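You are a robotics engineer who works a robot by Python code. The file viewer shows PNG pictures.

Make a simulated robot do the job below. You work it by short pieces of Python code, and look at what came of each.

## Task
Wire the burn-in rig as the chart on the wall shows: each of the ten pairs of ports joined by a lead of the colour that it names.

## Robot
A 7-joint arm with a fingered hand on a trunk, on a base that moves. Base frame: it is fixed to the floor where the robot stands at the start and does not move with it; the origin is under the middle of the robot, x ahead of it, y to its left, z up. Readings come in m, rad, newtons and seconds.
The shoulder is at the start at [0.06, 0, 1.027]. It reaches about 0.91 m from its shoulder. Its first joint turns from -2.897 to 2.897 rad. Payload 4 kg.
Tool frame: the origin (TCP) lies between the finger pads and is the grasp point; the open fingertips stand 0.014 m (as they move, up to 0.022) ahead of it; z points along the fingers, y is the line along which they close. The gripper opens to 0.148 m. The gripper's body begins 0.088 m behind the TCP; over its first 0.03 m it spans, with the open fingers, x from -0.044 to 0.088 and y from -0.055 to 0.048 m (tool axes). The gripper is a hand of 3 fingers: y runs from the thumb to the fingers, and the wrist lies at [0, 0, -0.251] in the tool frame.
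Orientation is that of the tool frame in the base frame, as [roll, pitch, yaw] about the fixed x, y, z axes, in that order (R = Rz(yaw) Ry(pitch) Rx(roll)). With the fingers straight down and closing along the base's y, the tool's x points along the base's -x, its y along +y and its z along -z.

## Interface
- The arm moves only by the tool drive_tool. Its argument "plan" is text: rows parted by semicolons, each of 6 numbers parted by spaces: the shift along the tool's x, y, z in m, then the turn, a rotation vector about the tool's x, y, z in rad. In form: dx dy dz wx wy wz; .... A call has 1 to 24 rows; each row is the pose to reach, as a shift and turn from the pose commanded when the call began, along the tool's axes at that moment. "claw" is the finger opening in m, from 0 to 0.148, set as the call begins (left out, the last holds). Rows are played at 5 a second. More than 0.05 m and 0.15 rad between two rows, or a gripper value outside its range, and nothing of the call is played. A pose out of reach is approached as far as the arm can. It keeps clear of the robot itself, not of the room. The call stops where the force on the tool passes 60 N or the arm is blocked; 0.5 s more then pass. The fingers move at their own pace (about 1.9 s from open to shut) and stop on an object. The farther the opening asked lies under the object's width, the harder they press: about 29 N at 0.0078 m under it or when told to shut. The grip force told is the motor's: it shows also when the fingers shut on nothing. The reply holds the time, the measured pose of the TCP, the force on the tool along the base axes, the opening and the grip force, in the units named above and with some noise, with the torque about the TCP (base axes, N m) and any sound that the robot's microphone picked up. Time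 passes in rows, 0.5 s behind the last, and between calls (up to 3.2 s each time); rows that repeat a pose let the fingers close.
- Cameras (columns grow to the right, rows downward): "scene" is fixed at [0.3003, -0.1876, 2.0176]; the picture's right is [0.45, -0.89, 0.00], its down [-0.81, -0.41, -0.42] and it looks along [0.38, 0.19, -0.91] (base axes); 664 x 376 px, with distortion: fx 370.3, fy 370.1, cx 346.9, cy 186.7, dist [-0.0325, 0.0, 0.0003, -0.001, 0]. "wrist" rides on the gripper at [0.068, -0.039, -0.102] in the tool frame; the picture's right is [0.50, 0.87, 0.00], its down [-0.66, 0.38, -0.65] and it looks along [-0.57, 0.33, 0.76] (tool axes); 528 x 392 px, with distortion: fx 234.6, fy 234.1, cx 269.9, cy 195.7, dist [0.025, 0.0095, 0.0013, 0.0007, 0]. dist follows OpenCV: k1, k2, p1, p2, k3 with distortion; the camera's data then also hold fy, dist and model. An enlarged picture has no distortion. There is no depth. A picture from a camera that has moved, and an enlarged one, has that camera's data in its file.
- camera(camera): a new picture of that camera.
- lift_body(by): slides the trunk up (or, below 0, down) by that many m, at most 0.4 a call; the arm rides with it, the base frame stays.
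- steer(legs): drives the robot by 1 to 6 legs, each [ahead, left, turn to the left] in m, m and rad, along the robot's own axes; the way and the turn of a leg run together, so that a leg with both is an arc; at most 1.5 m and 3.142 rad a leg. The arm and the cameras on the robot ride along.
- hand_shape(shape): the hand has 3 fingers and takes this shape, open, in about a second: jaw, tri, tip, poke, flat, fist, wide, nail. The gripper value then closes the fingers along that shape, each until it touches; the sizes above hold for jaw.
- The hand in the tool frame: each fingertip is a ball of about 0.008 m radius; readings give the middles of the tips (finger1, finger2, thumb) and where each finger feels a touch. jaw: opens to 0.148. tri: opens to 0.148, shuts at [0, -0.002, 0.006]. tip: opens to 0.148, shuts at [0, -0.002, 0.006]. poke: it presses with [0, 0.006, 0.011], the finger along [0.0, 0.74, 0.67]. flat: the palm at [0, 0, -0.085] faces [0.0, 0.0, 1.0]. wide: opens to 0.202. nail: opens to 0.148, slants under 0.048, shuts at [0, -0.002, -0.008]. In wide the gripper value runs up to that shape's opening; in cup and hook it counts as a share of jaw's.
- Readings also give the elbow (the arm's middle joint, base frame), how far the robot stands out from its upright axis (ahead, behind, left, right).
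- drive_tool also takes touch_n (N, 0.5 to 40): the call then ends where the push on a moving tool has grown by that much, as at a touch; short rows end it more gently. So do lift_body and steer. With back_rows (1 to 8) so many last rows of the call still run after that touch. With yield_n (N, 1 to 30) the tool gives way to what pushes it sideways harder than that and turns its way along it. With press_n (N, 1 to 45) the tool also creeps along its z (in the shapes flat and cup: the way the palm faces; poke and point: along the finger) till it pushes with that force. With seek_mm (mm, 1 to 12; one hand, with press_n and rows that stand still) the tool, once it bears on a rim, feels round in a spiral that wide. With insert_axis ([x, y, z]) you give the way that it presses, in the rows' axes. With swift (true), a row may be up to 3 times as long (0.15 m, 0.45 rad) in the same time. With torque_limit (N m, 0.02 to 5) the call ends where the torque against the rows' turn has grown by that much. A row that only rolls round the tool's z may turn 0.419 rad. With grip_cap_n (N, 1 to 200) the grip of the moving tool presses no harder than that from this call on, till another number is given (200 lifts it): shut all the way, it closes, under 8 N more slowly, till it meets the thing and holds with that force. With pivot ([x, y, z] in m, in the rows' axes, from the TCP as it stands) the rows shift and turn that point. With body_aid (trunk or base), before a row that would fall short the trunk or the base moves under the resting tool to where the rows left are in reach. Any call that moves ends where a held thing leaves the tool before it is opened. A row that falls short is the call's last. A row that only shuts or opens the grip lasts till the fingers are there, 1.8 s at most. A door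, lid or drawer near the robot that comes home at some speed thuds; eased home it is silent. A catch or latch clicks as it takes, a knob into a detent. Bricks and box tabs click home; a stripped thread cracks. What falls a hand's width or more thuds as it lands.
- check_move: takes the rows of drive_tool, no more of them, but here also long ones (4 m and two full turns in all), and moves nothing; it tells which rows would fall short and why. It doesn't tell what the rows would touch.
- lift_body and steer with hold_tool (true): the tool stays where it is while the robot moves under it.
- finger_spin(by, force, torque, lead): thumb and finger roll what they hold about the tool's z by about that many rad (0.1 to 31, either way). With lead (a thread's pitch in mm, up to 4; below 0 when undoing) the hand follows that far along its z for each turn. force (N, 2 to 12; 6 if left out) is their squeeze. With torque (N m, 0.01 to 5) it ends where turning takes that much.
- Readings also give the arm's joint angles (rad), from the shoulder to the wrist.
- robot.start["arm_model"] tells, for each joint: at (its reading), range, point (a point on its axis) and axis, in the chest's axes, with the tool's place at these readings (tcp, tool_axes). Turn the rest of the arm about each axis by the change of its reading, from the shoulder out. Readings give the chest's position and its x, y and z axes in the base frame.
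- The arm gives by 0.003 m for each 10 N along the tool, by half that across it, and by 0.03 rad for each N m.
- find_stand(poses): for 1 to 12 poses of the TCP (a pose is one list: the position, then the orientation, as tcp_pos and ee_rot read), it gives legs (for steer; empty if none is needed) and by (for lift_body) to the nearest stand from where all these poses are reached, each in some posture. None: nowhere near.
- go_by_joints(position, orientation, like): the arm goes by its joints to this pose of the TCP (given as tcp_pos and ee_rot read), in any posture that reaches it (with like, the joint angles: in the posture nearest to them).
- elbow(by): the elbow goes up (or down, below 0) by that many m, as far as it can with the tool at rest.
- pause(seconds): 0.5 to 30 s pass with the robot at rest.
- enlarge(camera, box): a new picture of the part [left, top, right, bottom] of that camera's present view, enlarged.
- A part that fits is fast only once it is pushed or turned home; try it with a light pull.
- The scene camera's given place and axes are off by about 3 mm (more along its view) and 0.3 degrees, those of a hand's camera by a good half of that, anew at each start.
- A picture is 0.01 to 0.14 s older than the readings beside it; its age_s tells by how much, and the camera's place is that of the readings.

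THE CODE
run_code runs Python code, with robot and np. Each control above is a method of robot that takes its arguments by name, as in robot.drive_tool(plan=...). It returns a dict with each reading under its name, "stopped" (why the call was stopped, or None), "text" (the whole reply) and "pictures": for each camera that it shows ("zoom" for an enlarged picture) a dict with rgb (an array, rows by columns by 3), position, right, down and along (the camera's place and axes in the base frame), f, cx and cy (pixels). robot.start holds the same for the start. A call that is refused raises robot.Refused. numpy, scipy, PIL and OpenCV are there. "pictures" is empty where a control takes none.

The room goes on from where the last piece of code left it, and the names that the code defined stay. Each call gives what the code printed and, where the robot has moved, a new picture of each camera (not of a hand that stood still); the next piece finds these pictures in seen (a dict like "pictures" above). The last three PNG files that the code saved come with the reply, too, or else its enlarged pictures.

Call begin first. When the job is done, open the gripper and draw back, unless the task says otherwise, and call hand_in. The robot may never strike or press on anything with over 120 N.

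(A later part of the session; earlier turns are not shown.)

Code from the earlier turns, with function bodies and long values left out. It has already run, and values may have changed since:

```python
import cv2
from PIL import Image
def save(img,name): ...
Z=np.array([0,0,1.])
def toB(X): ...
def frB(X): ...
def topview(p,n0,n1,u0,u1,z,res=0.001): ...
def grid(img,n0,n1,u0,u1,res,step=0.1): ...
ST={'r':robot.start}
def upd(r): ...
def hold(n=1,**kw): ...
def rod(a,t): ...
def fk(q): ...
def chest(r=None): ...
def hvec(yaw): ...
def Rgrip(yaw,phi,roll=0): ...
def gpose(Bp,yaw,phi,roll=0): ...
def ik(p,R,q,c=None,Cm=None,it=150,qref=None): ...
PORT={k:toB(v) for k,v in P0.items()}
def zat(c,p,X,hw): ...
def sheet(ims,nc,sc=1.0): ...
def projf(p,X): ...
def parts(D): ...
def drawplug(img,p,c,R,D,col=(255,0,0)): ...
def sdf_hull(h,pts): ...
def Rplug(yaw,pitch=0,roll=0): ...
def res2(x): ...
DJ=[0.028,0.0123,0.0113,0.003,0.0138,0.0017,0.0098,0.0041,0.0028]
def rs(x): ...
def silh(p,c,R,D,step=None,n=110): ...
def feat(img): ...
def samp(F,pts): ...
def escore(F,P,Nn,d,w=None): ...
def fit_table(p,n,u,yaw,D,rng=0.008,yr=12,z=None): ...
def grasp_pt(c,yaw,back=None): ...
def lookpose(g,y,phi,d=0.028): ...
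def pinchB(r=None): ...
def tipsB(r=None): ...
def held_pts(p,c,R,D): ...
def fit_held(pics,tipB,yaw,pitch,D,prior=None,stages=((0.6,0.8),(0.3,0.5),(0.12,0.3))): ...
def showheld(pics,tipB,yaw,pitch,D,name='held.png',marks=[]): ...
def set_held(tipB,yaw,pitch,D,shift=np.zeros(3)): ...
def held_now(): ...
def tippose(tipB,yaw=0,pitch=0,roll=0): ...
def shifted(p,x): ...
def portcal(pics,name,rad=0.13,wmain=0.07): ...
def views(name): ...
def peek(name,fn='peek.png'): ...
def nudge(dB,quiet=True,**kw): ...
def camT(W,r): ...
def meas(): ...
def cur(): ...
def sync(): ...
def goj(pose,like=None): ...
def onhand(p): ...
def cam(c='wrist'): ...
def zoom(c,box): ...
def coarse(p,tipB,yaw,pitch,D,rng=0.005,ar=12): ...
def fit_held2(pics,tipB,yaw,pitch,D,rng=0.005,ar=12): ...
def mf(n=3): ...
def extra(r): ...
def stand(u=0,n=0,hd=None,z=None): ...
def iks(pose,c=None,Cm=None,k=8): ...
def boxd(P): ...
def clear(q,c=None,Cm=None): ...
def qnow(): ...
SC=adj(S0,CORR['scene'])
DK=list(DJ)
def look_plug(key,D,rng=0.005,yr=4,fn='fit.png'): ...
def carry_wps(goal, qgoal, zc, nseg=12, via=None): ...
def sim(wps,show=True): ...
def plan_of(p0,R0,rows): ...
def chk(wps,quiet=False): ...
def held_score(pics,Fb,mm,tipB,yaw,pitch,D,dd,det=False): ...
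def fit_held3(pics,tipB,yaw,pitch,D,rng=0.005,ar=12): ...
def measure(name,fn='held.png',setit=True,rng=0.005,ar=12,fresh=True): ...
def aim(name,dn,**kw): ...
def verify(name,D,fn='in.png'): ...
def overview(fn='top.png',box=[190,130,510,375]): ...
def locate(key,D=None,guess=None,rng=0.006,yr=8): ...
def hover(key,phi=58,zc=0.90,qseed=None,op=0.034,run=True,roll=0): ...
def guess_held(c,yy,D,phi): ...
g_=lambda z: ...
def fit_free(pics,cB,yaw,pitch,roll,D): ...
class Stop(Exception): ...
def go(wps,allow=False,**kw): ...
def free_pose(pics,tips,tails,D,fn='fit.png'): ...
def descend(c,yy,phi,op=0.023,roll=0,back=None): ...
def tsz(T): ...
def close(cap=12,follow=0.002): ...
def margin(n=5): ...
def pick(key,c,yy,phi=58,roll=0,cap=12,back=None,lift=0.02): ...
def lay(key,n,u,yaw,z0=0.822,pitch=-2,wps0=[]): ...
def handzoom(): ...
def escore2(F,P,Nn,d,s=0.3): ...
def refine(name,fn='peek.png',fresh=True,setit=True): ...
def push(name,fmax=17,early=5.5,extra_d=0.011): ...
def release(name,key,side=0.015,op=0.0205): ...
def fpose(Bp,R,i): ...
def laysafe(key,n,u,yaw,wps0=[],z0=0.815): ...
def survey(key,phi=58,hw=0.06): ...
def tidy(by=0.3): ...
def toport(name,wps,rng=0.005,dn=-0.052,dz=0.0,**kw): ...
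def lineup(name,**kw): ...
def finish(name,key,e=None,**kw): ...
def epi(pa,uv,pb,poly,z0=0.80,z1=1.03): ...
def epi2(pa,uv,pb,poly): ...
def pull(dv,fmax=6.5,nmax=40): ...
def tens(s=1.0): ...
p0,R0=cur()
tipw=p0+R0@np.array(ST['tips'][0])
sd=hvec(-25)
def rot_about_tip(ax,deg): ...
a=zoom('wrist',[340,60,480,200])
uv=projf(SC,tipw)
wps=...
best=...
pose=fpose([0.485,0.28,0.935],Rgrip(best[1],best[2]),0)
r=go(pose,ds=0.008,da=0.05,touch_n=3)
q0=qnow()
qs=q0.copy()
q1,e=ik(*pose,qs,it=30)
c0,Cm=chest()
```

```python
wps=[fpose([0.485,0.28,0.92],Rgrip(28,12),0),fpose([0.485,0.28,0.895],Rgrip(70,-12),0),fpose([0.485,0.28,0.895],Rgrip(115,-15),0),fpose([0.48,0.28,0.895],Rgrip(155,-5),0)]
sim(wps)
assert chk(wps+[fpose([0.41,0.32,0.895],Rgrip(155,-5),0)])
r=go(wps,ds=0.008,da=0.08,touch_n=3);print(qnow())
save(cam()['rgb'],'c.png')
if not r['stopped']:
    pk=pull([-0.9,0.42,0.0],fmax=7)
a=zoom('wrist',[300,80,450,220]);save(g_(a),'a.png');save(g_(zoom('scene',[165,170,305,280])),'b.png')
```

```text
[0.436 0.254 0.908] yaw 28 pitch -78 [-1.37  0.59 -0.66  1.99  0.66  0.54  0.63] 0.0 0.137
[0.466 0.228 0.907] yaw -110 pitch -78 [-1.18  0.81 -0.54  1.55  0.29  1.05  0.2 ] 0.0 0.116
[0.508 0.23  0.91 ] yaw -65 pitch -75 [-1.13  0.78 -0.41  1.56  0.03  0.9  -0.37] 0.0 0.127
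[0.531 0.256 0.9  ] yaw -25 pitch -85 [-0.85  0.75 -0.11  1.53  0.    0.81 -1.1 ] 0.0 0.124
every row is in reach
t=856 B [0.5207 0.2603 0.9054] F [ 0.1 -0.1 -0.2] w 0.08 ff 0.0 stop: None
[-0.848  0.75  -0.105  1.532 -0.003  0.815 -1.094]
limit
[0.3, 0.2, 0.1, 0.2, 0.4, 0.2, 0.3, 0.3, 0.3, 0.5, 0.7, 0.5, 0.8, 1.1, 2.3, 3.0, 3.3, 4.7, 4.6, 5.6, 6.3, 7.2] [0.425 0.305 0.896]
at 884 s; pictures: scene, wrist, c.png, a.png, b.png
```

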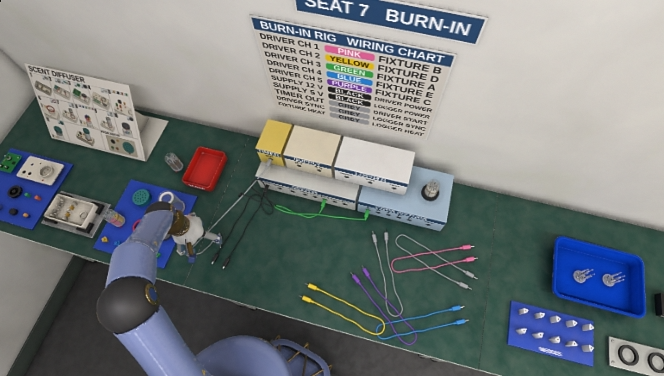

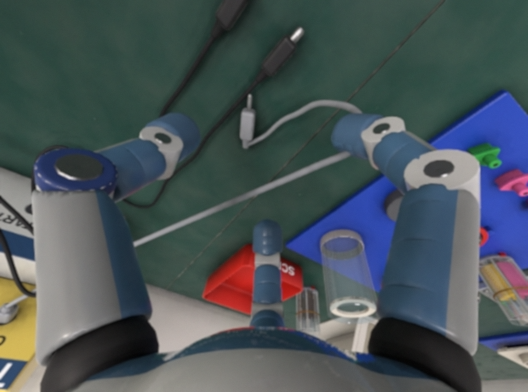

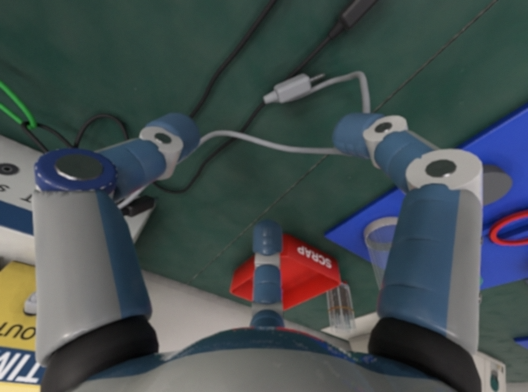

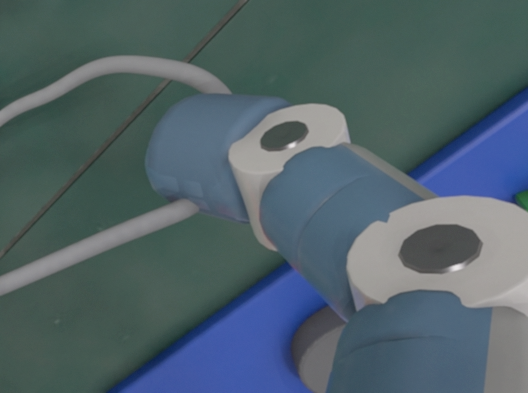

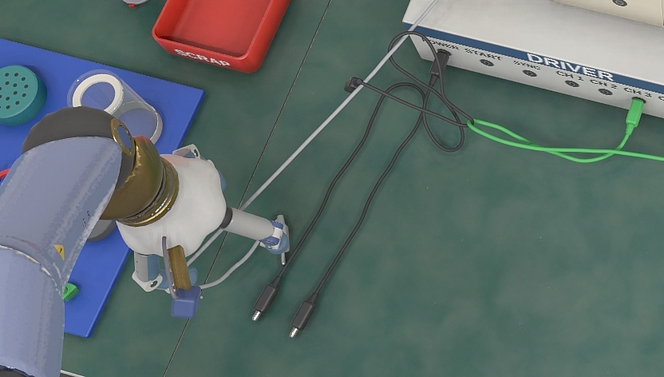

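```python
r=nudge([0.07,-0.02,0.0],ds=0.01)
r=upd(robot.hand_shape(shape='nail'));print(extra(r))
r=hold(6,claw=0.035);r=hold(1);ST['tips']=r['fingertips'];print(r['fingertips'],tipsB())
R=Rgrip(155,-22)
wps=[fpose([0.50,0.30,0.85],R,0)];sim(wps);print([np.round(toB(p+np.array(ST['tips'])@R.T),3).tolist() for p,R in wps])
assert chk(wps)
r=go(wps,ds=0.008,da=0.06,touch_n=3)
r=go(fpose([0.50,0.30,0.82],R,0),ds=0.005,touch_n=3);upd(robot.pause(seconds=0.5))
a=zoom('wrist',[240,90,400,220]);save(g_(a),'a.png');save(g_(zoom('scene',[175,190,275,260])),'b.png')
```

```text
[]
[[0.0097, 0.0058, -0.0076], [-0.0101, 0.0053, -0.0086], [-0.0001, -0.0201, -0.0081]] [[0.5243 0.2714 0.9125]
 [0.5439 0.2727 0.915 ]
 [0.5362 0.2465 0.9149]]
[0.521 0.29  0.845] yaw -25 pitch -68 [-1.21  0.88 -0.34  1.62 -0.19  0.54 -0.71] 0.0 0.043
[[[0.5, 0.3, 0.85], [0.518, 0.302, 0.857], [0.51, 0.276, 0.858]]]
every row is in reach
>> ['stopped in row 9: the held thing left the tool; the commanded pose is now the measured one']
t=894 B [0.5162 0.2911 0.8601] F [ 0.   0.  -0.3] w 0.0302 ff 0.1 stop: stopped in row 9: the held thing left the tool; the commanded pose is now the measured one
t=896 B [0.5131 0.2928 0.8165] F [0.  0.  1.1] w 0.0338 ff 0.1 stop: None
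at 896 s; pictures: scene, wrist, a.png, b.png
```

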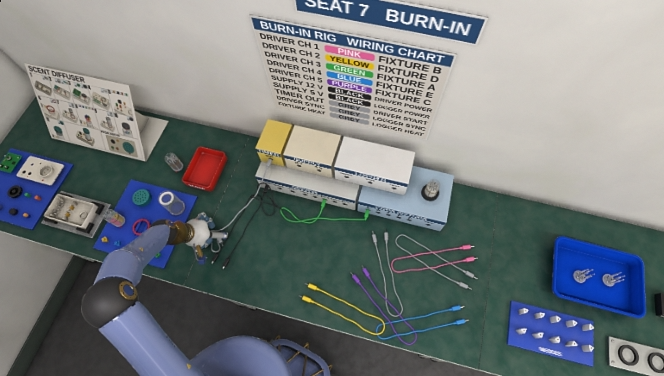

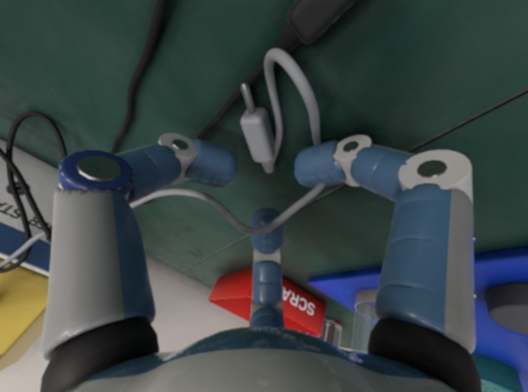

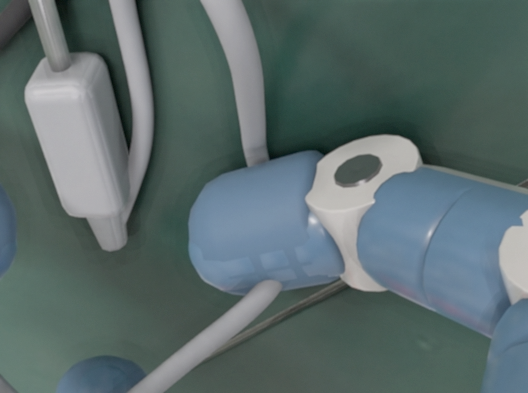

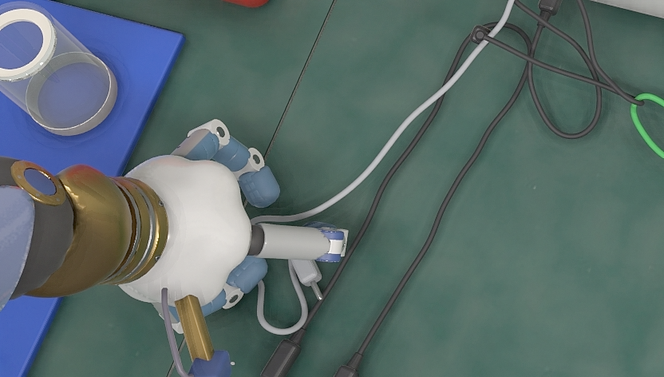

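```python
r=hold(2);ST['tips']=r['fingertips'];print(tipsB())
def pressdown(F,nmax=25):
    log=[]
    for i in range(nmax):
        f,r=mf(2);log.append(round(f[2],1))
        if f[2]>F: break
        nudge([0,0,-0.0012],tol=0.02,allow=True)
    print(log,np.round(tipsB()[0],4),tsz(r.get('touch')),tsz(r['fingertips']))
pressdown(14)
ims=[g_(zoom('wrist',[240,90,400,220]))]
h=toB(hvec(155));rt=toB(hvec(65))
r=nudge(h*0.015,ds=0.002,tol=0.02,allow=True);print(np.round(mf(2)[0],1));ims.append(g_(zoom('wrist',[240,90,400,220])))
r=nudge(rt*0.015,ds=0.002,tol=0.02,allow=True);print(np.round(mf(2)[0],1));ims.append(g_(zoom('wrist',[240,90,400,220])))
r=nudge([0,0,0.025],ds=0.005,allow=True);ims.append(g_(zoom('wrist',[240,90,400,220])))
save(sheet(ims,2),'a.png')
```

```text
[[0.4894 0.3035 0.8144]
 [0.5306 0.3096 0.8286]
 [0.5125 0.269  0.8284]]
[np.float64(0.5), np.float64(0.1), np.float64(-0.0), np.float64(0.8), np.float64(1.4), np.float64(2.2), np.float64(3.2), np.float64(6.4), np.float64(9.6), np.float64(11.0), np.float64(13.1), np.float64(15.6)] [0.488  0.3044 0.8088] [[48.1, -0.4, -7.6], None, None] [[24.1, -0.5, -7.9], [-12.5, 22.8, -7.9], [-13.2, -21.6, -7.3]]
[ 7.3 -3.  14.8]
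[ -1.8 -11.6  19.2]
at 915 s; pictures: scene, wrist, a.png
```

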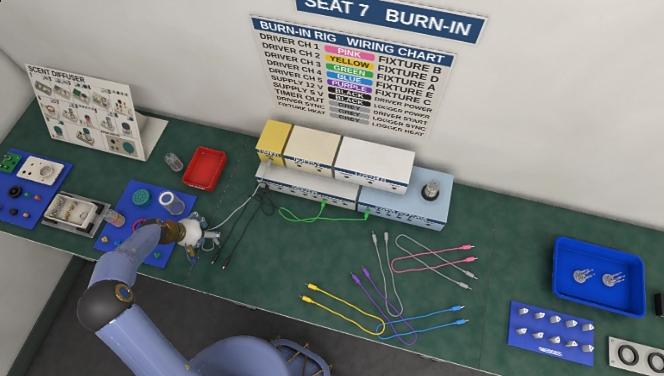

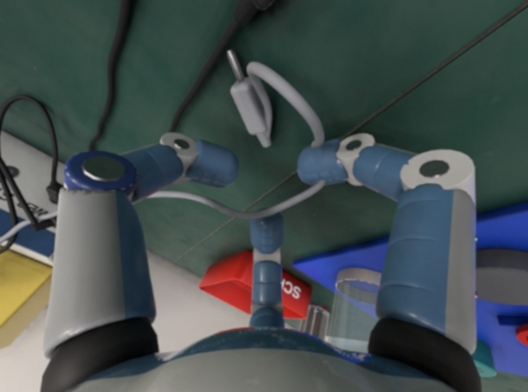

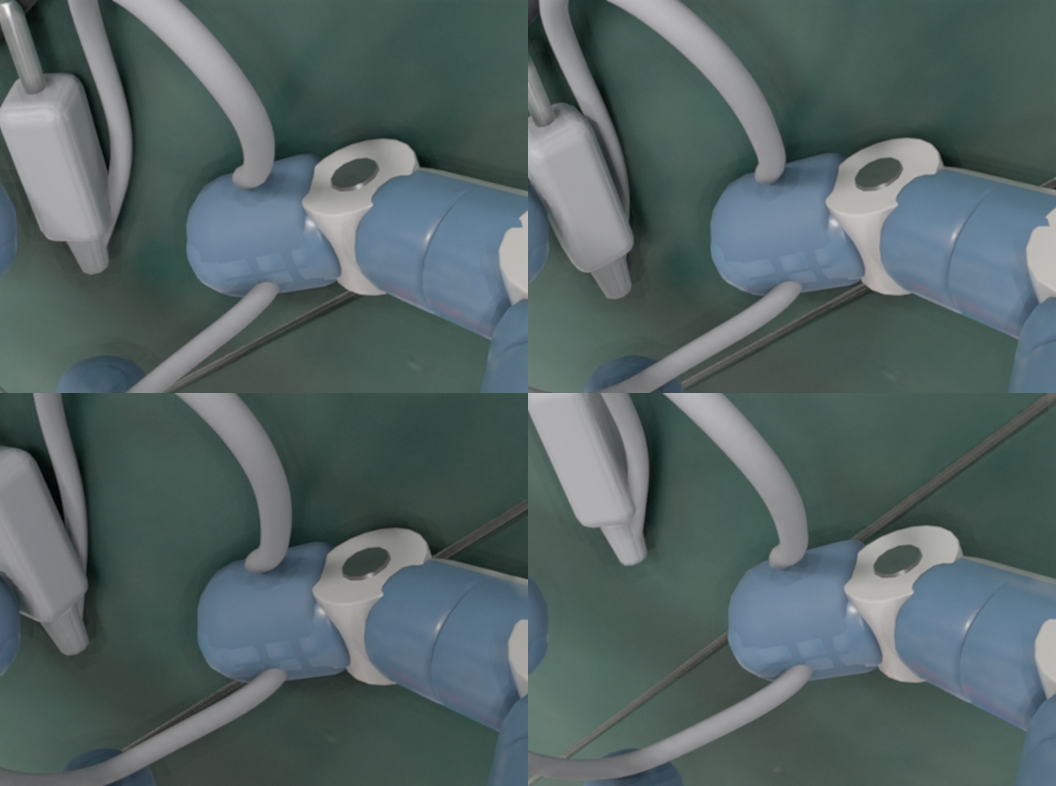

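```python
r=nudge([0.02,-0.02,0.05],ds=0.008,allow=True)
r=upd(robot.hand_shape(shape='tri'));r=hold(3,claw=0.10);r=hold(2);ST['tips']=r['fingertips'];print(tipsB());W1=cam()
wps=[fpose([0.50,0.28,0.895],Rgrip(140,-18),0),fpose([0.52,0.28,0.895],Rgrip(90,-18),0),fpose([0.55,0.29,0.885],Rgrip(40,-15),0)]
sim(wps);assert chk(wps)
r=go(wps,ds=0.008,da=0.08,touch_n=3);upd(robot.pause(seconds=1))
save(W1['rgb'],'a.png');save(g_(zoom('scene',[165,170,305,280])),'b.png')
```

```text
[[0.4803 0.3141 0.8515]
 [0.5719 0.3256 0.8835]
 [0.5303 0.2345 0.8843]]
[0.547 0.24  0.915] yaw -40 pitch -72 [-1.07  0.76 -0.32  1.55 -0.12  0.78 -0.69] 0.0 0.128
[0.52  0.218 0.915] yaw -90 pitch -72 [-1.1   0.89 -0.47  1.35  0.1   1.13 -0.03] 0.0 0.122
[0.502 0.25  0.902] yaw -140 pitch -75 [-1.04  1.   -0.52  1.18  0.38  1.32  0.67] 0.0 0.103
every row is in reach
t=929 B [0.5089 0.2541 0.9065] F [0.3 0.1 0.1] w 0.0992 ff 0.1 stop: None
at 930 s; pictures: scene, wrist, a.png, b.png
```

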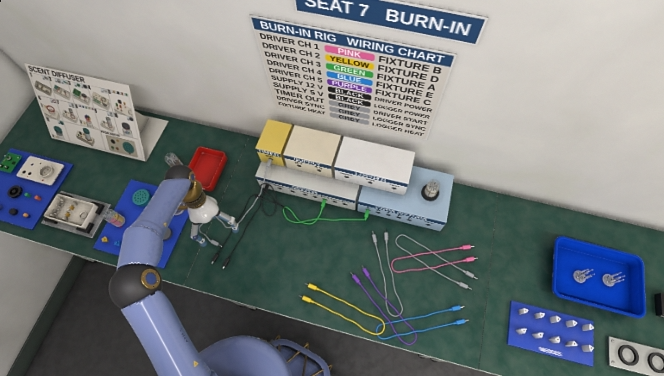

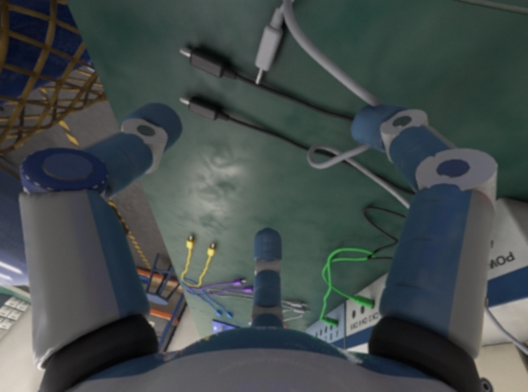

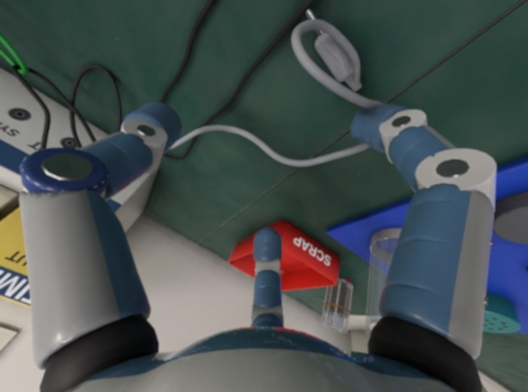

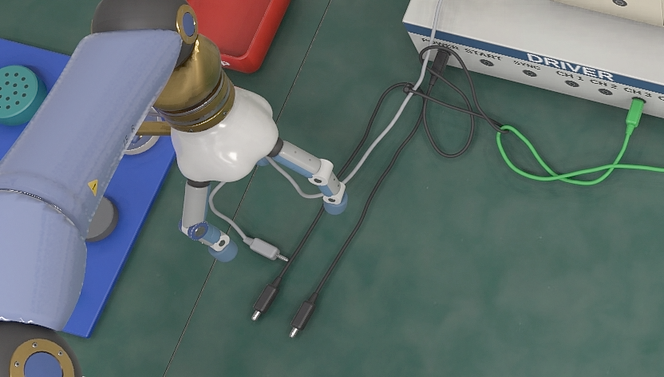

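```python
r=upd(robot.hand_shape(shape='wide'));print(extra(r),r['fingertips'],r['width'])
TW={}
for w in (0.202,0.17,0.14,0.12):
    r=hold(3,claw=w);r=hold(1);TW[w]=np.array(r['fingertips']);print(w,tsz(r['fingertips']))
ST['tips']=r['fingertips']
def Rpin(psi,lean):
    R=Rgrip(psi,0);d=hvec(psi+120);return rod(np.cross(Z,d),np.radians(lean))@R
R=Rpin(35,10);print(np.round(toB(np.array(ST['tips'])@R.T),3))
wps=[fpose([0.59,0.295,0.86],R,0),fpose([0.635,0.295,0.85],R,0)]
sim(wps);print([np.round(toB(p+np.array(ST['tips'])@R.T),3).tolist() for p,R in wps]);assert chk(wps)
r=go(wps,ds=0.008,da=0.06,touch_n=3);upd(robot.pause(seconds=1))
save(g_(zoom('scene',[165,170,305,280])),'b.png')
W=cam();save(grid(topview(W,0.42,0.68,0.17,0.40,0.806,0.0004),0.42,0.68,0.17,0.40,0.0004,0.02),'a.png')
```

```text
[] [[0.0947, 0.0552, -0.0109], [-0.0953, 0.0546, -0.0113], [0.0001, -0.1067, -0.0099]] 0.18
0.202 [[109.6, -0.5, -12.5], [-55.4, 95.5, -12.6], [-54.8, -94.2, -13.1]]
0.17 [[92.2, -0.2, -0.4], [-46.4, 79.8, 0.1], [-47.3, -81.3, -0.8]]
0.14 [[77.3, 0.5, 6.1], [-38.3, 67.1, 5.3], [-40.0, -68.0, 5.7]]
0.12 [[67.3, -0.2, 6.3], [-33.6, 59.5, 5.9], [-34.2, -58.6, 5.7]]
[[ 0.056  0.039 -0.   ]
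 [ 0.007 -0.068  0.   ]
 [-0.06   0.028 -0.017]]
[0.528 0.251 0.854] yaw -25 pitch -80 [-1.19  0.93 -0.6   1.55  0.49  0.73  0.69] 0.0 0.064
[0.573 0.251 0.844] yaw -25 pitch -80 [-1.08  1.03 -0.56  1.35  0.46  0.8   0.7 ] 0.0 0.054
[[[0.59, 0.295, 0.86], [0.541, 0.188, 0.861], [0.475, 0.284, 0.843]], [[0.635, 0.295, 0.85], [0.586, 0.188, 0.851], [0.52, 0.284, 0.833]]]
every row is in reach
t=942 B [0.5792 0.2553 0.8501] F [-0.5  0.3  0.7] w 0.1183 ff 0.0 stop: None
at 944 s; pictures: scene, wrist, b.png, a.png
```

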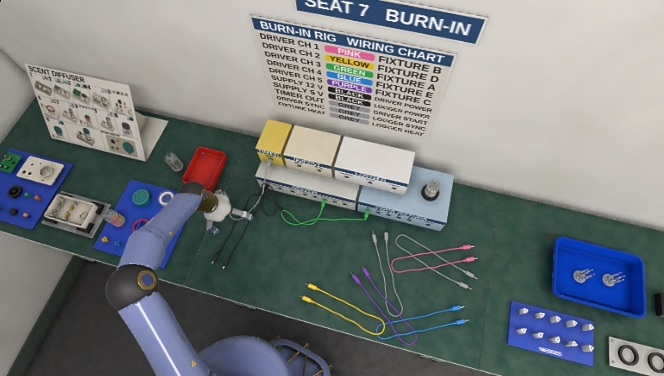

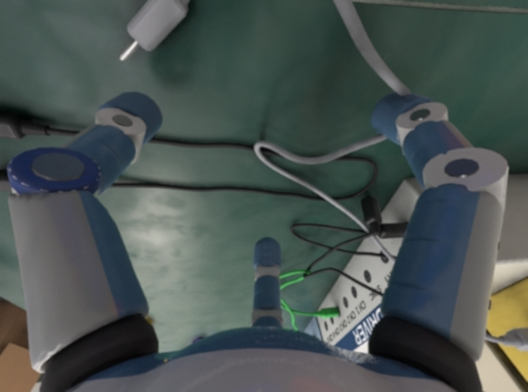

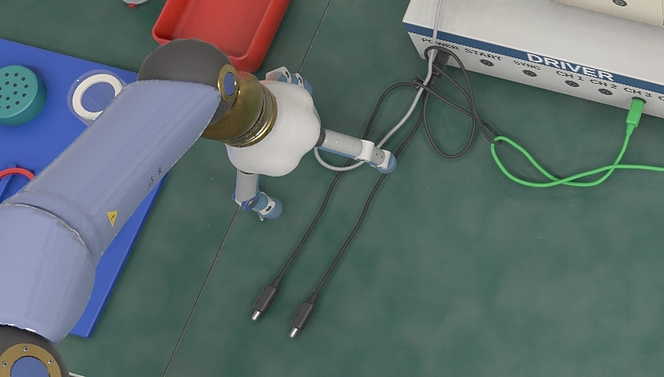

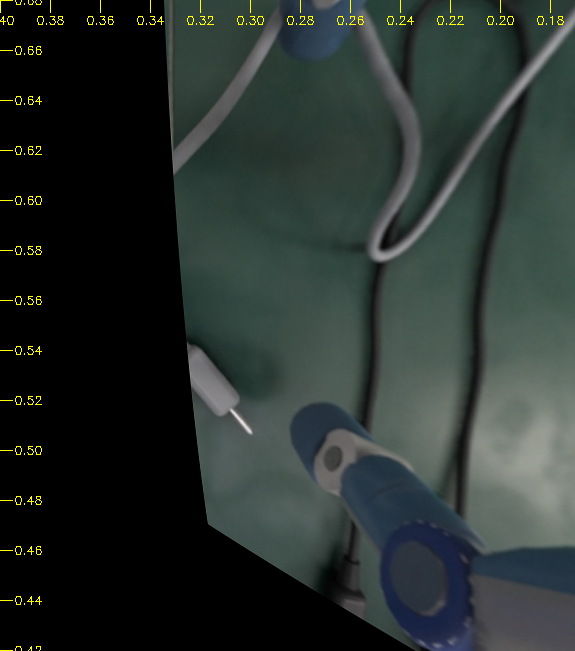

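```python
r=hold(3,claw=0.11);r=hold(1);ST['tips']=r['fingertips'];TW[0.11]=np.array(r['fingertips'])
r=go(fpose([0.635,0.315,0.848],R,0),ds=0.006,touch_n=3);upd(robot.pause(seconds=1));print(tipsB())
W=cam();save(grid(topview(W,0.46,0.68,0.22,0.40,0.806,0.0004),0.46,0.68,0.22,0.40,0.0004,0.02),'a.png')
zp=zat('wrist',W,frB([0.53,0.315,0.806]),80);c,yy,sc=fit_table(zp,0.53,0.317,-145,DJ,0.01,20);print(c,yy,sc)
save(drawplug(g_(zp),zp,frB(c),Rplug(yy),DJ),'fit.png')
```

```text
t=947 B [0.5831 0.2777 0.8492] F [-0.5 -1.1  0.4] w 0.108 ff 0.1 stop: None
[[0.6343 0.314  0.848 ]
 [0.5884 0.2158 0.8487]
 [0.5278 0.3044 0.8323]]
[0.5278 0.3172 0.8062] -139.44135839543864 0.5813309550285339
at 948 s; pictures: scene, wrist, a.png, fit.png
```

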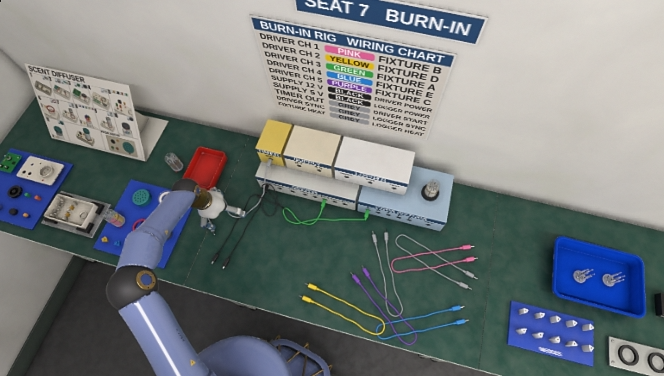

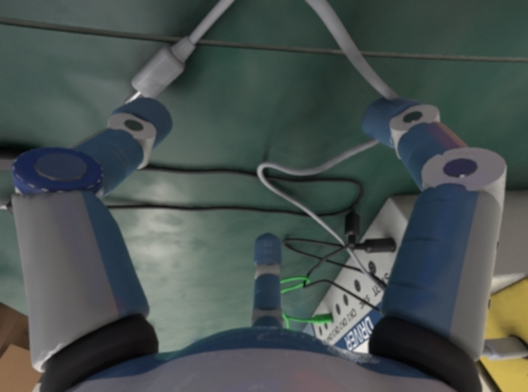

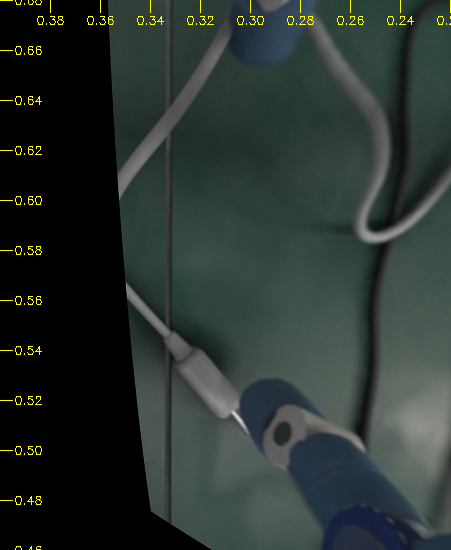

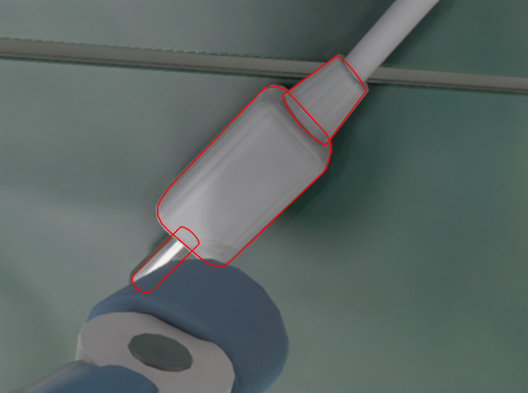

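```python
pin=np.array([c[0],c[1],0])+toB(hvec(-25))*0.002
r=go(fpose(pin+[0,0,0.83],R,2),ds=0.005)
r=go(fpose(pin+[0,0,0.824],R,2),ds=0.002)
pressdown(15)
def thumb_at(w):
    ws=sorted(TW);return np.array([np.interp(w,ws,[TW[k][2][i] for k in ws]) for i in range(3)])
w=0.11;ims=[cam()['rgb']]
for i in range(12):
    w2=w+0.006;p,R_=cur()
    r=go([(p-R_@(thumb_at(w2)-thumb_at(w)),R_)],claw=w2,quiet=True,tol=0.02,allow=True);w=w2;f,r=mf(2)
    T=tipsB();print('%.3f'%w,r['width'],r['finger_force'],np.round(f,1),'d %.4f'%np.linalg.norm(T[0]-T[2]),np.round(T[2],4),r.get('touch') and r['touch'][2] is not None)
    if f[2]<8 and not(r.get('touch') and r['touch'][2] is not None): break
    if f[2]<13: nudge([0,0,-0.0008],tol=0.02,allow=True)
    if f[2]>22: nudge([0,0,0.0008],tol=0.02,allow=True)
    if i%3==2: ims.append(cam()['rgb'])
    if i==8: break
save(sheet(ims,2),'a.png')
```

```text
t=948 B [0.5847 0.2876 0.8461] F [ 0.4 -0.2  0.1] w 0.108 ff 0.1 stop: None
t=950 B [0.5837 0.29   0.8411] F [ 0.2  0.4 -0.2] w 0.108 ff 0.0 stop: None
[np.float64(-0.1), np.float64(0.2), np.float64(0.6), np.float64(2.2), np.float64(5.0), np.float64(6.4), np.float64(8.0), np.float64(10.7), np.float64(12.4), np.float64(14.4), np.float64(16.0)] [0.6364 0.3238 0.834 ] [None, None, [-35.0, -59.4, 13.4]] [[62.3, -0.6, 6.5], [-31.5, 53.6, 5.8], [-31.2, -55.5, 6.1]]
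0.116 0.1163 0.1 [ 3.1 -2.  15.7] d 0.1142 [0.5293 0.3141 0.8197] True
0.122 0.1222 0.1 [ 3.8 -2.4 15.3] d 0.1193 [0.5283 0.3139 0.8209] True
0.128 0.1306 0.1 [ 0.8  1.4 12.2] d 0.1299 [0.5222 0.3189 0.819 ] True
!! off the commanded pose by [-0.0023 -0.0018  0.0072] 0.033367969901496784
0.134 0.1345 0.1 [-0.5  0.7 15.2] d 0.1295 [0.5278 0.3167 0.8194] True
0.140 0.1397 0.0 [ 1.7 -0.1 14.1] d 0.1352 [0.5282 0.3157 0.819 ] True
!! off the commanded pose by [-0.0005 -0.0019  0.0057] 0.03152139046563999
0.146 0.1457 0.1 [ 1.5 -0.2 15.6] d 0.1413 [0.5294 0.3151 0.8182] True
!! off the commanded pose by [-0.0025 -0.0012  0.006 ] 0.031554871757610736
0.152 0.148 0.1 [ 1.7  0.3 15.6] d 0.1458 [0.5278 0.3154 0.8183] True
!! off the commanded pose by [-0.0024 -0.0001  0.006 ] 0.03144685168741924
0.158 0.1581 0.0 [ 0.7  0.4 13.7] d 0.1501 [0.528  0.3172 0.8191] True
!! off the commanded pose by [-0.0023 -0.0007  0.0058] 0.03243102854105245
0.164 0.1626 0.0 [-0.5  1.3 13.2] d 0.1551 [0.5293 0.315  0.8187] True
at 972 s; pictures: scene, wrist, a.png
```

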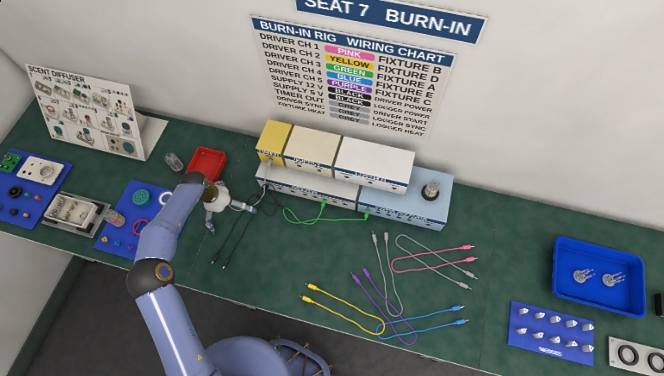

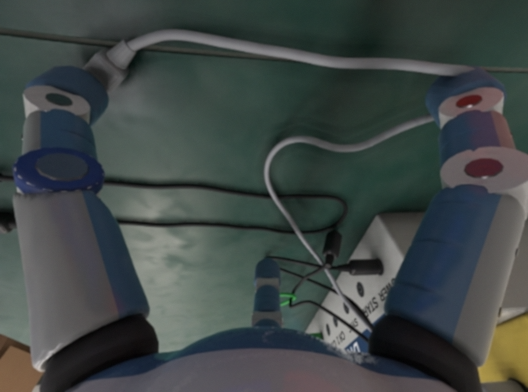

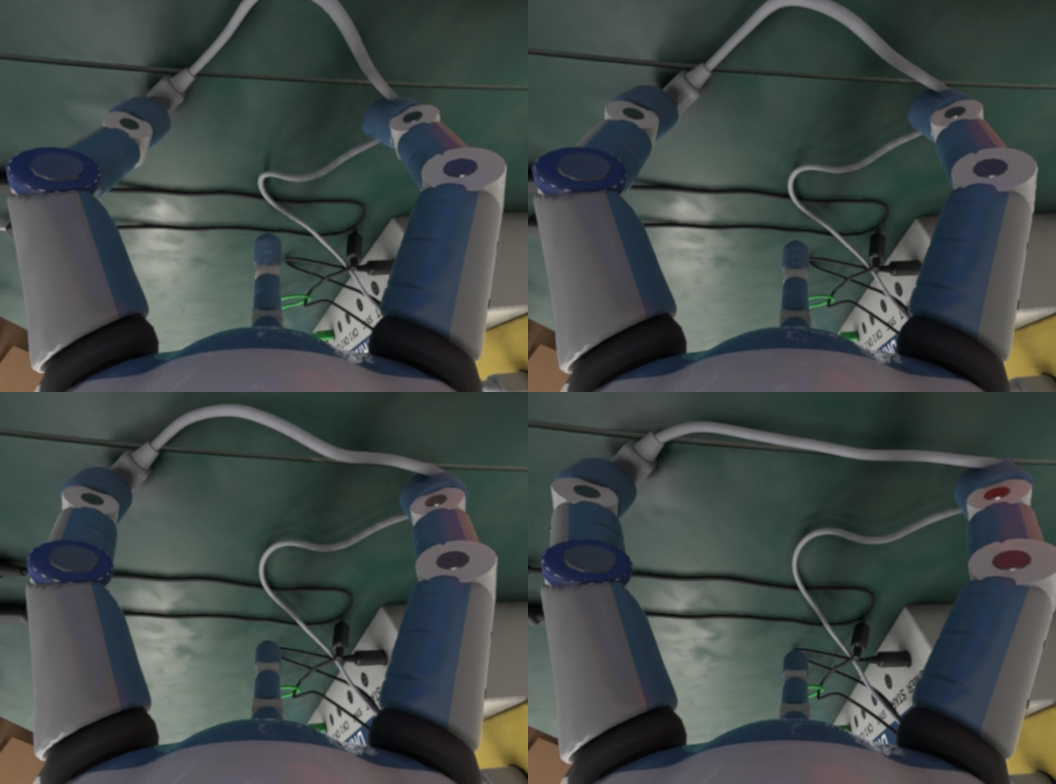

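```python
ims=[]
for i in range(7):
    w2=min(w+0.006,0.202);p,R_=cur()
    r=go([(p-R_@(thumb_at(w2)-thumb_at(w)),R_)],claw=w2,quiet=True,tol=0.05,allow=True);w=w2;f,r=mf(3)
    T=tipsB();print('%.3f'%w,r['width'],r['finger_force'],np.round(f,1),'d %.4f'%np.linalg.norm(T[0]-T[2]),np.round(T[2],4),np.round(T[0],3),tsz(r.get('touch')))
    if f[2]<8 and not(r.get('touch') and r['touch'][2] is not None): break
    if f[2]<15: nudge([0,0,-0.0012],tol=0.05,allow=True)
    if f[2]>24: nudge([0,0,0.0008],tol=0.05,allow=True)
    if i%2==0: ims.append(cam()['rgb'])
save(sheet(ims,2),'a.png')
```

```text
!! off the commanded pose by [-0.0028 -0.0014  0.0047] 0.03243102854105245
0.170 0.1702 0.1 [-1.5  1.7 12.9] d 0.1590 [0.5295 0.3144 0.8195] [0.686 0.33  0.84 ] [None, None, [-49.0, -84.9, 6.1]]
!! off the commanded pose by [-0.0022 -0.002   0.006 ] 0.03431108414232954
!! off the commanded pose by [-0.0033 -0.0017  0.0053] 0.04095416172519924
0.176 0.178 0.2 [-0.2  0.7 13.7] d 0.1645 [0.5281 0.3128 0.8182] [0.69  0.329 0.839] [None, None, [-52.4, -86.4, 3.6]]
!! off the commanded pose by [-0.0033 -0.0026  0.0062] 0.04207392209890247
!! off the commanded pose by [-0.0034 -0.002   0.0055] 0.04017655108517155
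0.182 0.1842 0.1 [-1.4 -0.6 12.3] d 0.1754 [0.5248 0.3152 0.819 ] [0.698 0.333 0.84 ] [None, None, [-53.5, -90.3, -0.6]]
!! off the commanded pose by [-0.0032 -0.002   0.0064] 0.039976299016701584
!! off the commanded pose by [-0.0052 -0.0005  0.0051] 0.04207392209890247
0.188 0.1883 0.1 [-2.1 -0.8 12.7] d 0.1768 [0.5242 0.315  0.817 ] [0.699 0.332 0.836] [None, None, [-51.3, -88.7, -3.5]]
!! off the commanded pose by [-0.0041 -0.0012  0.0062] 0.04527138472938524
!! off the commanded pose by [-0.0018 -0.0011  0.0048] 0.04554478828287836
0.194 0.1951 0.0 [-0.7 -0.9 13.3] d 0.1822 [0.5277 0.3154 0.817 ] [0.708 0.333 0.836] [None, None, [-52.5, -92.2, -6.2]]
!! off the commanded pose by [-0.0031 -0.0013  0.006 ] 0.046264283688728626
!! off the commanded pose by [-0.003  -0.0012  0.0064] 0.045552041280186355
0.200 0.2011 0.0 [ 0.4 -0.7 13.4] d 0.1892 [0.5268 0.3147 0.8172] [0.714 0.334 0.837] [None, None, [-54.4, -94.6, -7.3]]
!! off the commanded pose by [-0.0021 -0.003   0.0072] 0.04945108545036516
!! off the commanded pose by [-0.0021 -0.0017  0.0072] 0.04747221763695483
0.202 0.2012 0.1 [ 1.1 -1.3 15. ] d 0.1886 [0.5265 0.315  0.8174] [0.714 0.332 0.835] [None, None, [-55.1, -94.9, -8.7]]
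at 987 s; pictures: scene, wrist, a.png
```

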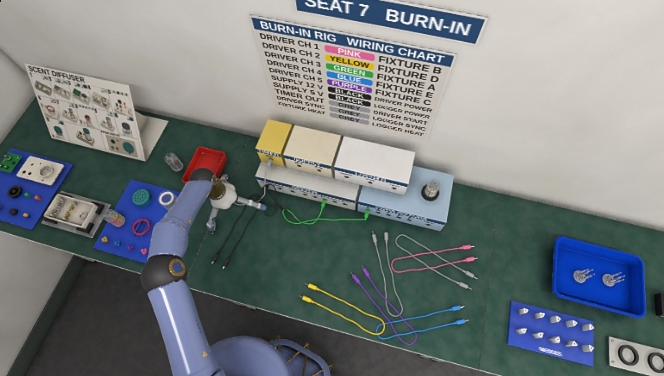

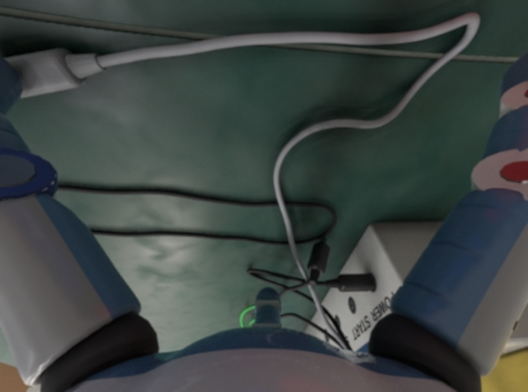

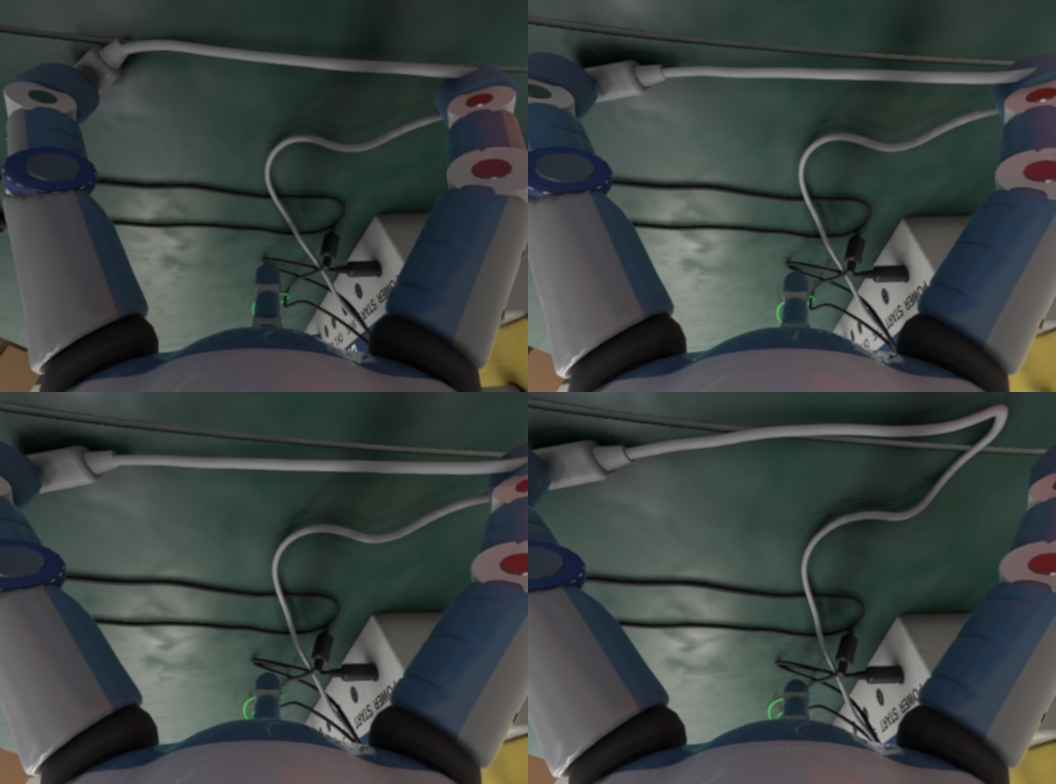

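```python
r=nudge([0,0,0.016],ds=0.003,tol=0.05,allow=True);r=nudge([0,0,0.04],ds=0.006,touch_n=2.5);W1=cam()
r=nudge([-0.02,-0.02,0.06],ds=0.008,touch_n=2.5);print(r['stopped'],np.round(tipsB(),3))
save(W1['rgb'],'a.png');save(g_(zoom('scene',[175,160,325,260])),'b.png')
```

```text
None [[0.695 0.311 0.946]
 [0.616 0.138 0.948]
 [0.51  0.293 0.919]]
at 994 s; pictures: scene, wrist, a.png, b.png
```

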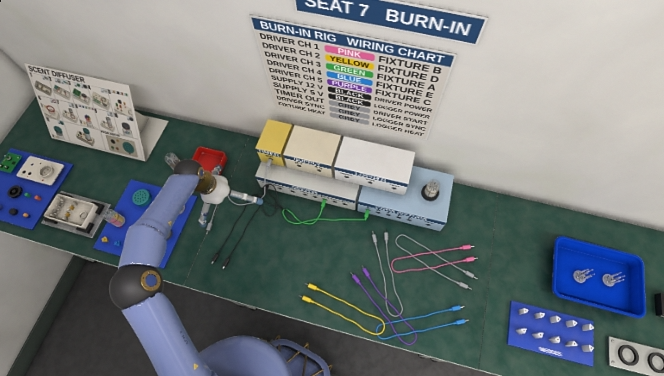

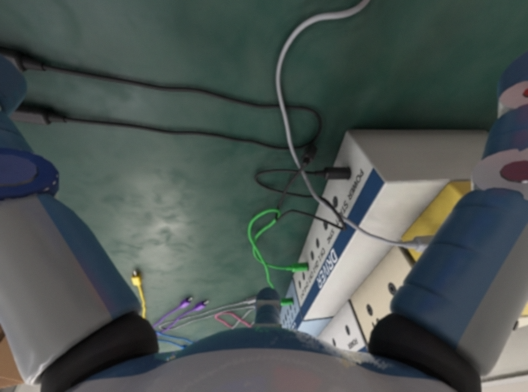

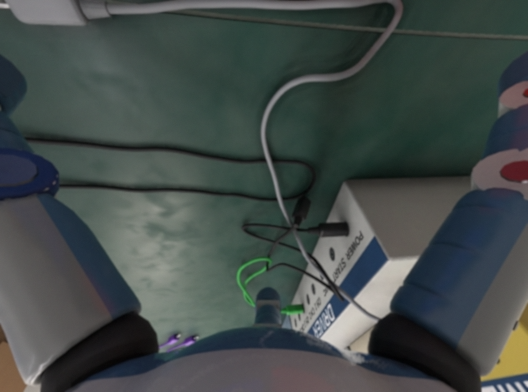

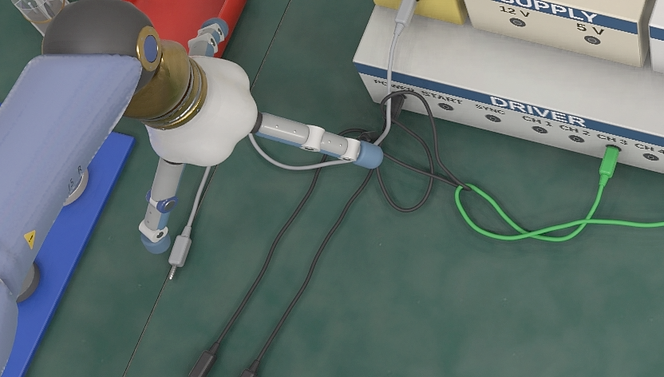

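```python
r=nudge([-0.05,-0.03,0.03],ds=0.015,touch_n=3)
r=upd(robot.hand_shape(shape='tri'))
pose=gpose([0.54,0.20,0.93],5,42);q,e=ik(*pose,qnow());print(q,e)
r=go(pose,claw=0.11,ds=0.02,da=0.08);tidy();sync_err=None
upd(robot.pause(seconds=0.5));W=cam();a=zat('wrist',W,frB([0.67,0.14,0.85]),110)
b=zoom('scene',[238,160,318,230])
save(g_(a),'a.png');save(g_(b),'b.png')
ims=[]
for nm in ['OUT','DPOWER','CH3','A']:
    D=DK if nm=='DPOWER' else DJ;z=zat('scene',SC,frB(PORT[nm]),55);showheld([z],PORT[nm]+[D[4],0,0],0,0,D,'t.png');ims.append(np.array(Image.open('t.png'))[100:480,110:410])
import os;os.remove('t.png');save(sheet(ims,4),'c.png')
```

```text
[-0.9182  0.498  -0.1705  2.17    0.9398 -0.3036  0.5429] 7.219577592550299e-06
t=1001 B [0.5419 0.1979 0.9407] F [ 0.7  0.  -0.1] w 0.1072 ff 0.1 stop: None
elbow [0.192 0.132 1.391] [-1.12  0.52 -0.4   2.17  0.72 -0.22  0.83] None ['out of reach, approached as far as the arm can: row 1'] tcp-cmd [-0.5 -2.2  0.3]
at 1002 s; pictures: scene, wrist, a.png, b.png, c.png
```

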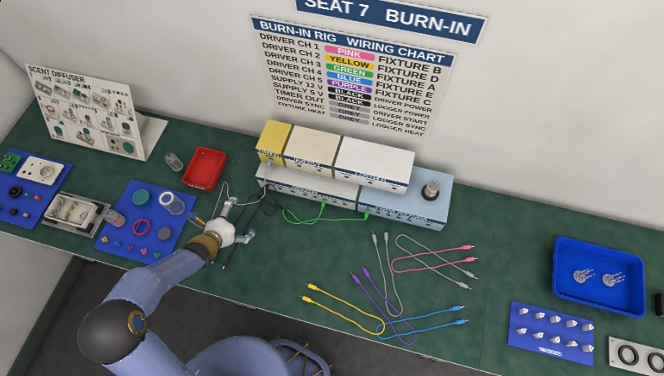

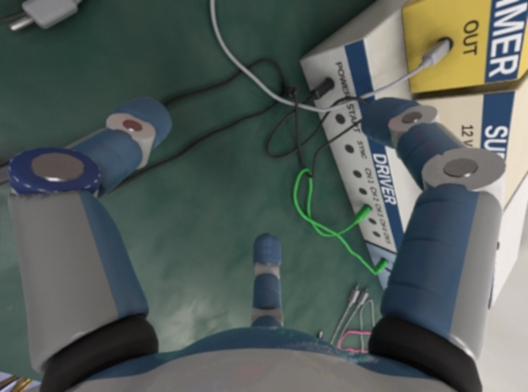

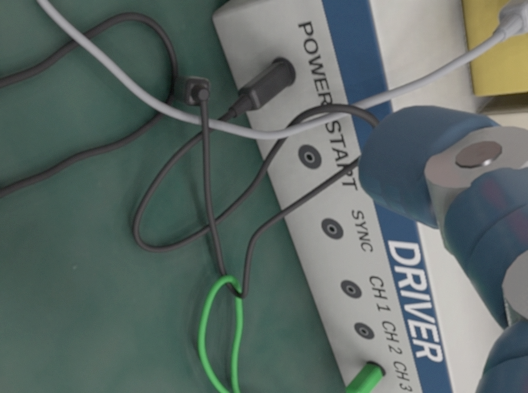

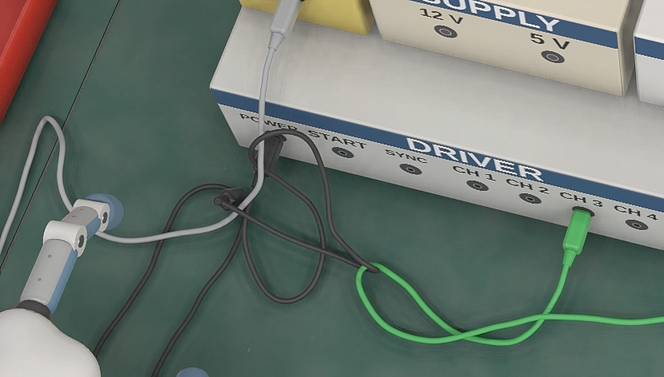

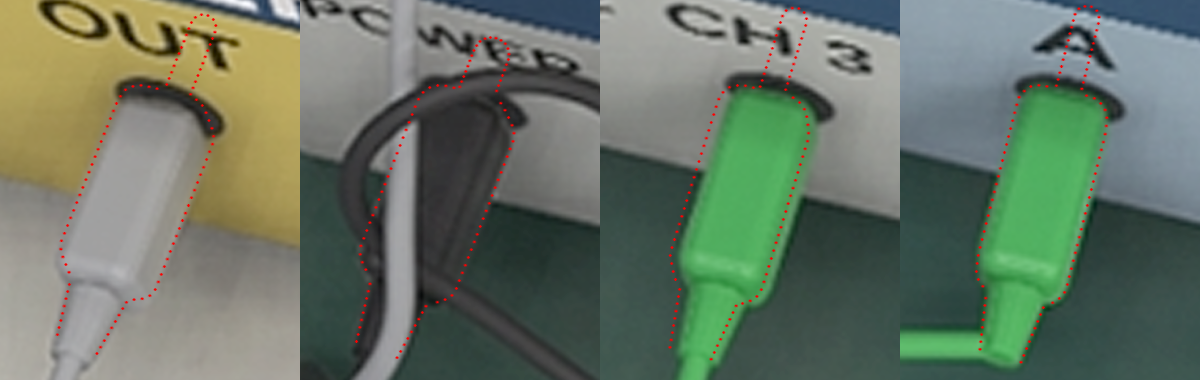

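```python
p=cam('wrist'); save(p['rgb'],'w.png')
z=zat('wrist',p,frB([0.66,0.17,0.84]),110); save(z['rgb'],'wz.png')
overview()
```

```text
at 1002 s; pictures: w.png, wz.png, top.png
```

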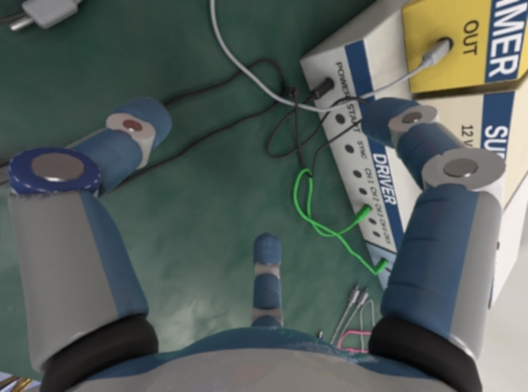

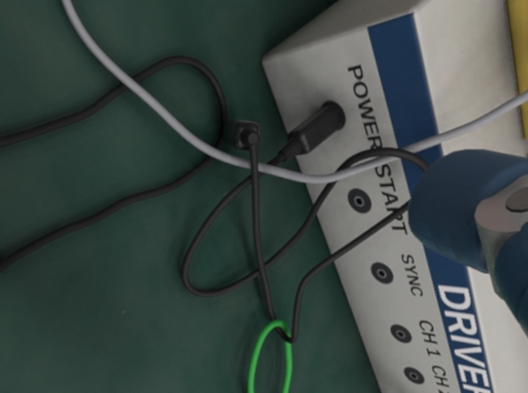

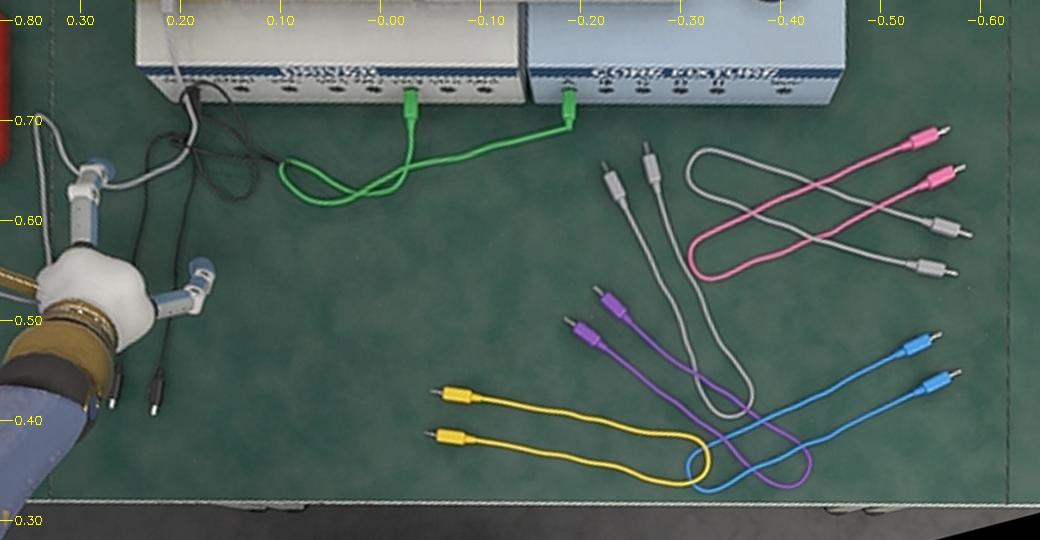

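```python
X=frB([0.67,0.145,0.845])
r=go(gpose([0.55,0.16,0.90],0,50),claw=0.03,ds=0.02,da=0.08);hold(2)
W1=cam();z1=zat('wrist',W1,X,120)
r=go(gpose([0.55,0.07,0.90],15,50),ds=0.02,da=0.08);hold(2)
W2=cam();z2=zat('wrist',W2,X,120)
z3=zat('scene',SC,X,55)
save(cv2.resize(g_(z1),None,fx=1.6,fy=1.6,interpolation=cv2.INTER_CUBIC),'a.png');save(cv2.resize(g_(z2),None,fx=1.6,fy=1.6,interpolation=cv2.INTER_CUBIC),'b.png');save(cv2.resize(g_(z3),None,fx=1.4,fy=1.4,interpolation=cv2.INTER_CUBIC),'c.png')
print(toB(W1['position']),toB(W2['position']))
```

```text
t=1003 B [0.5499 0.1582 0.911 ] F [-0.   0.3 -0.5] w 0.0625 ff 0.1 stop: None
t=1005 B [0.5496 0.0668 0.9096] F [-0.5 -0.2 -0.4] w 0.0294 ff 0.1 stop: None
[0.4953 0.2282 1.0088] [0.4795 0.1217 1.0088]
at 1006 s; pictures: scene, wrist, a.png, b.png, c.png
```

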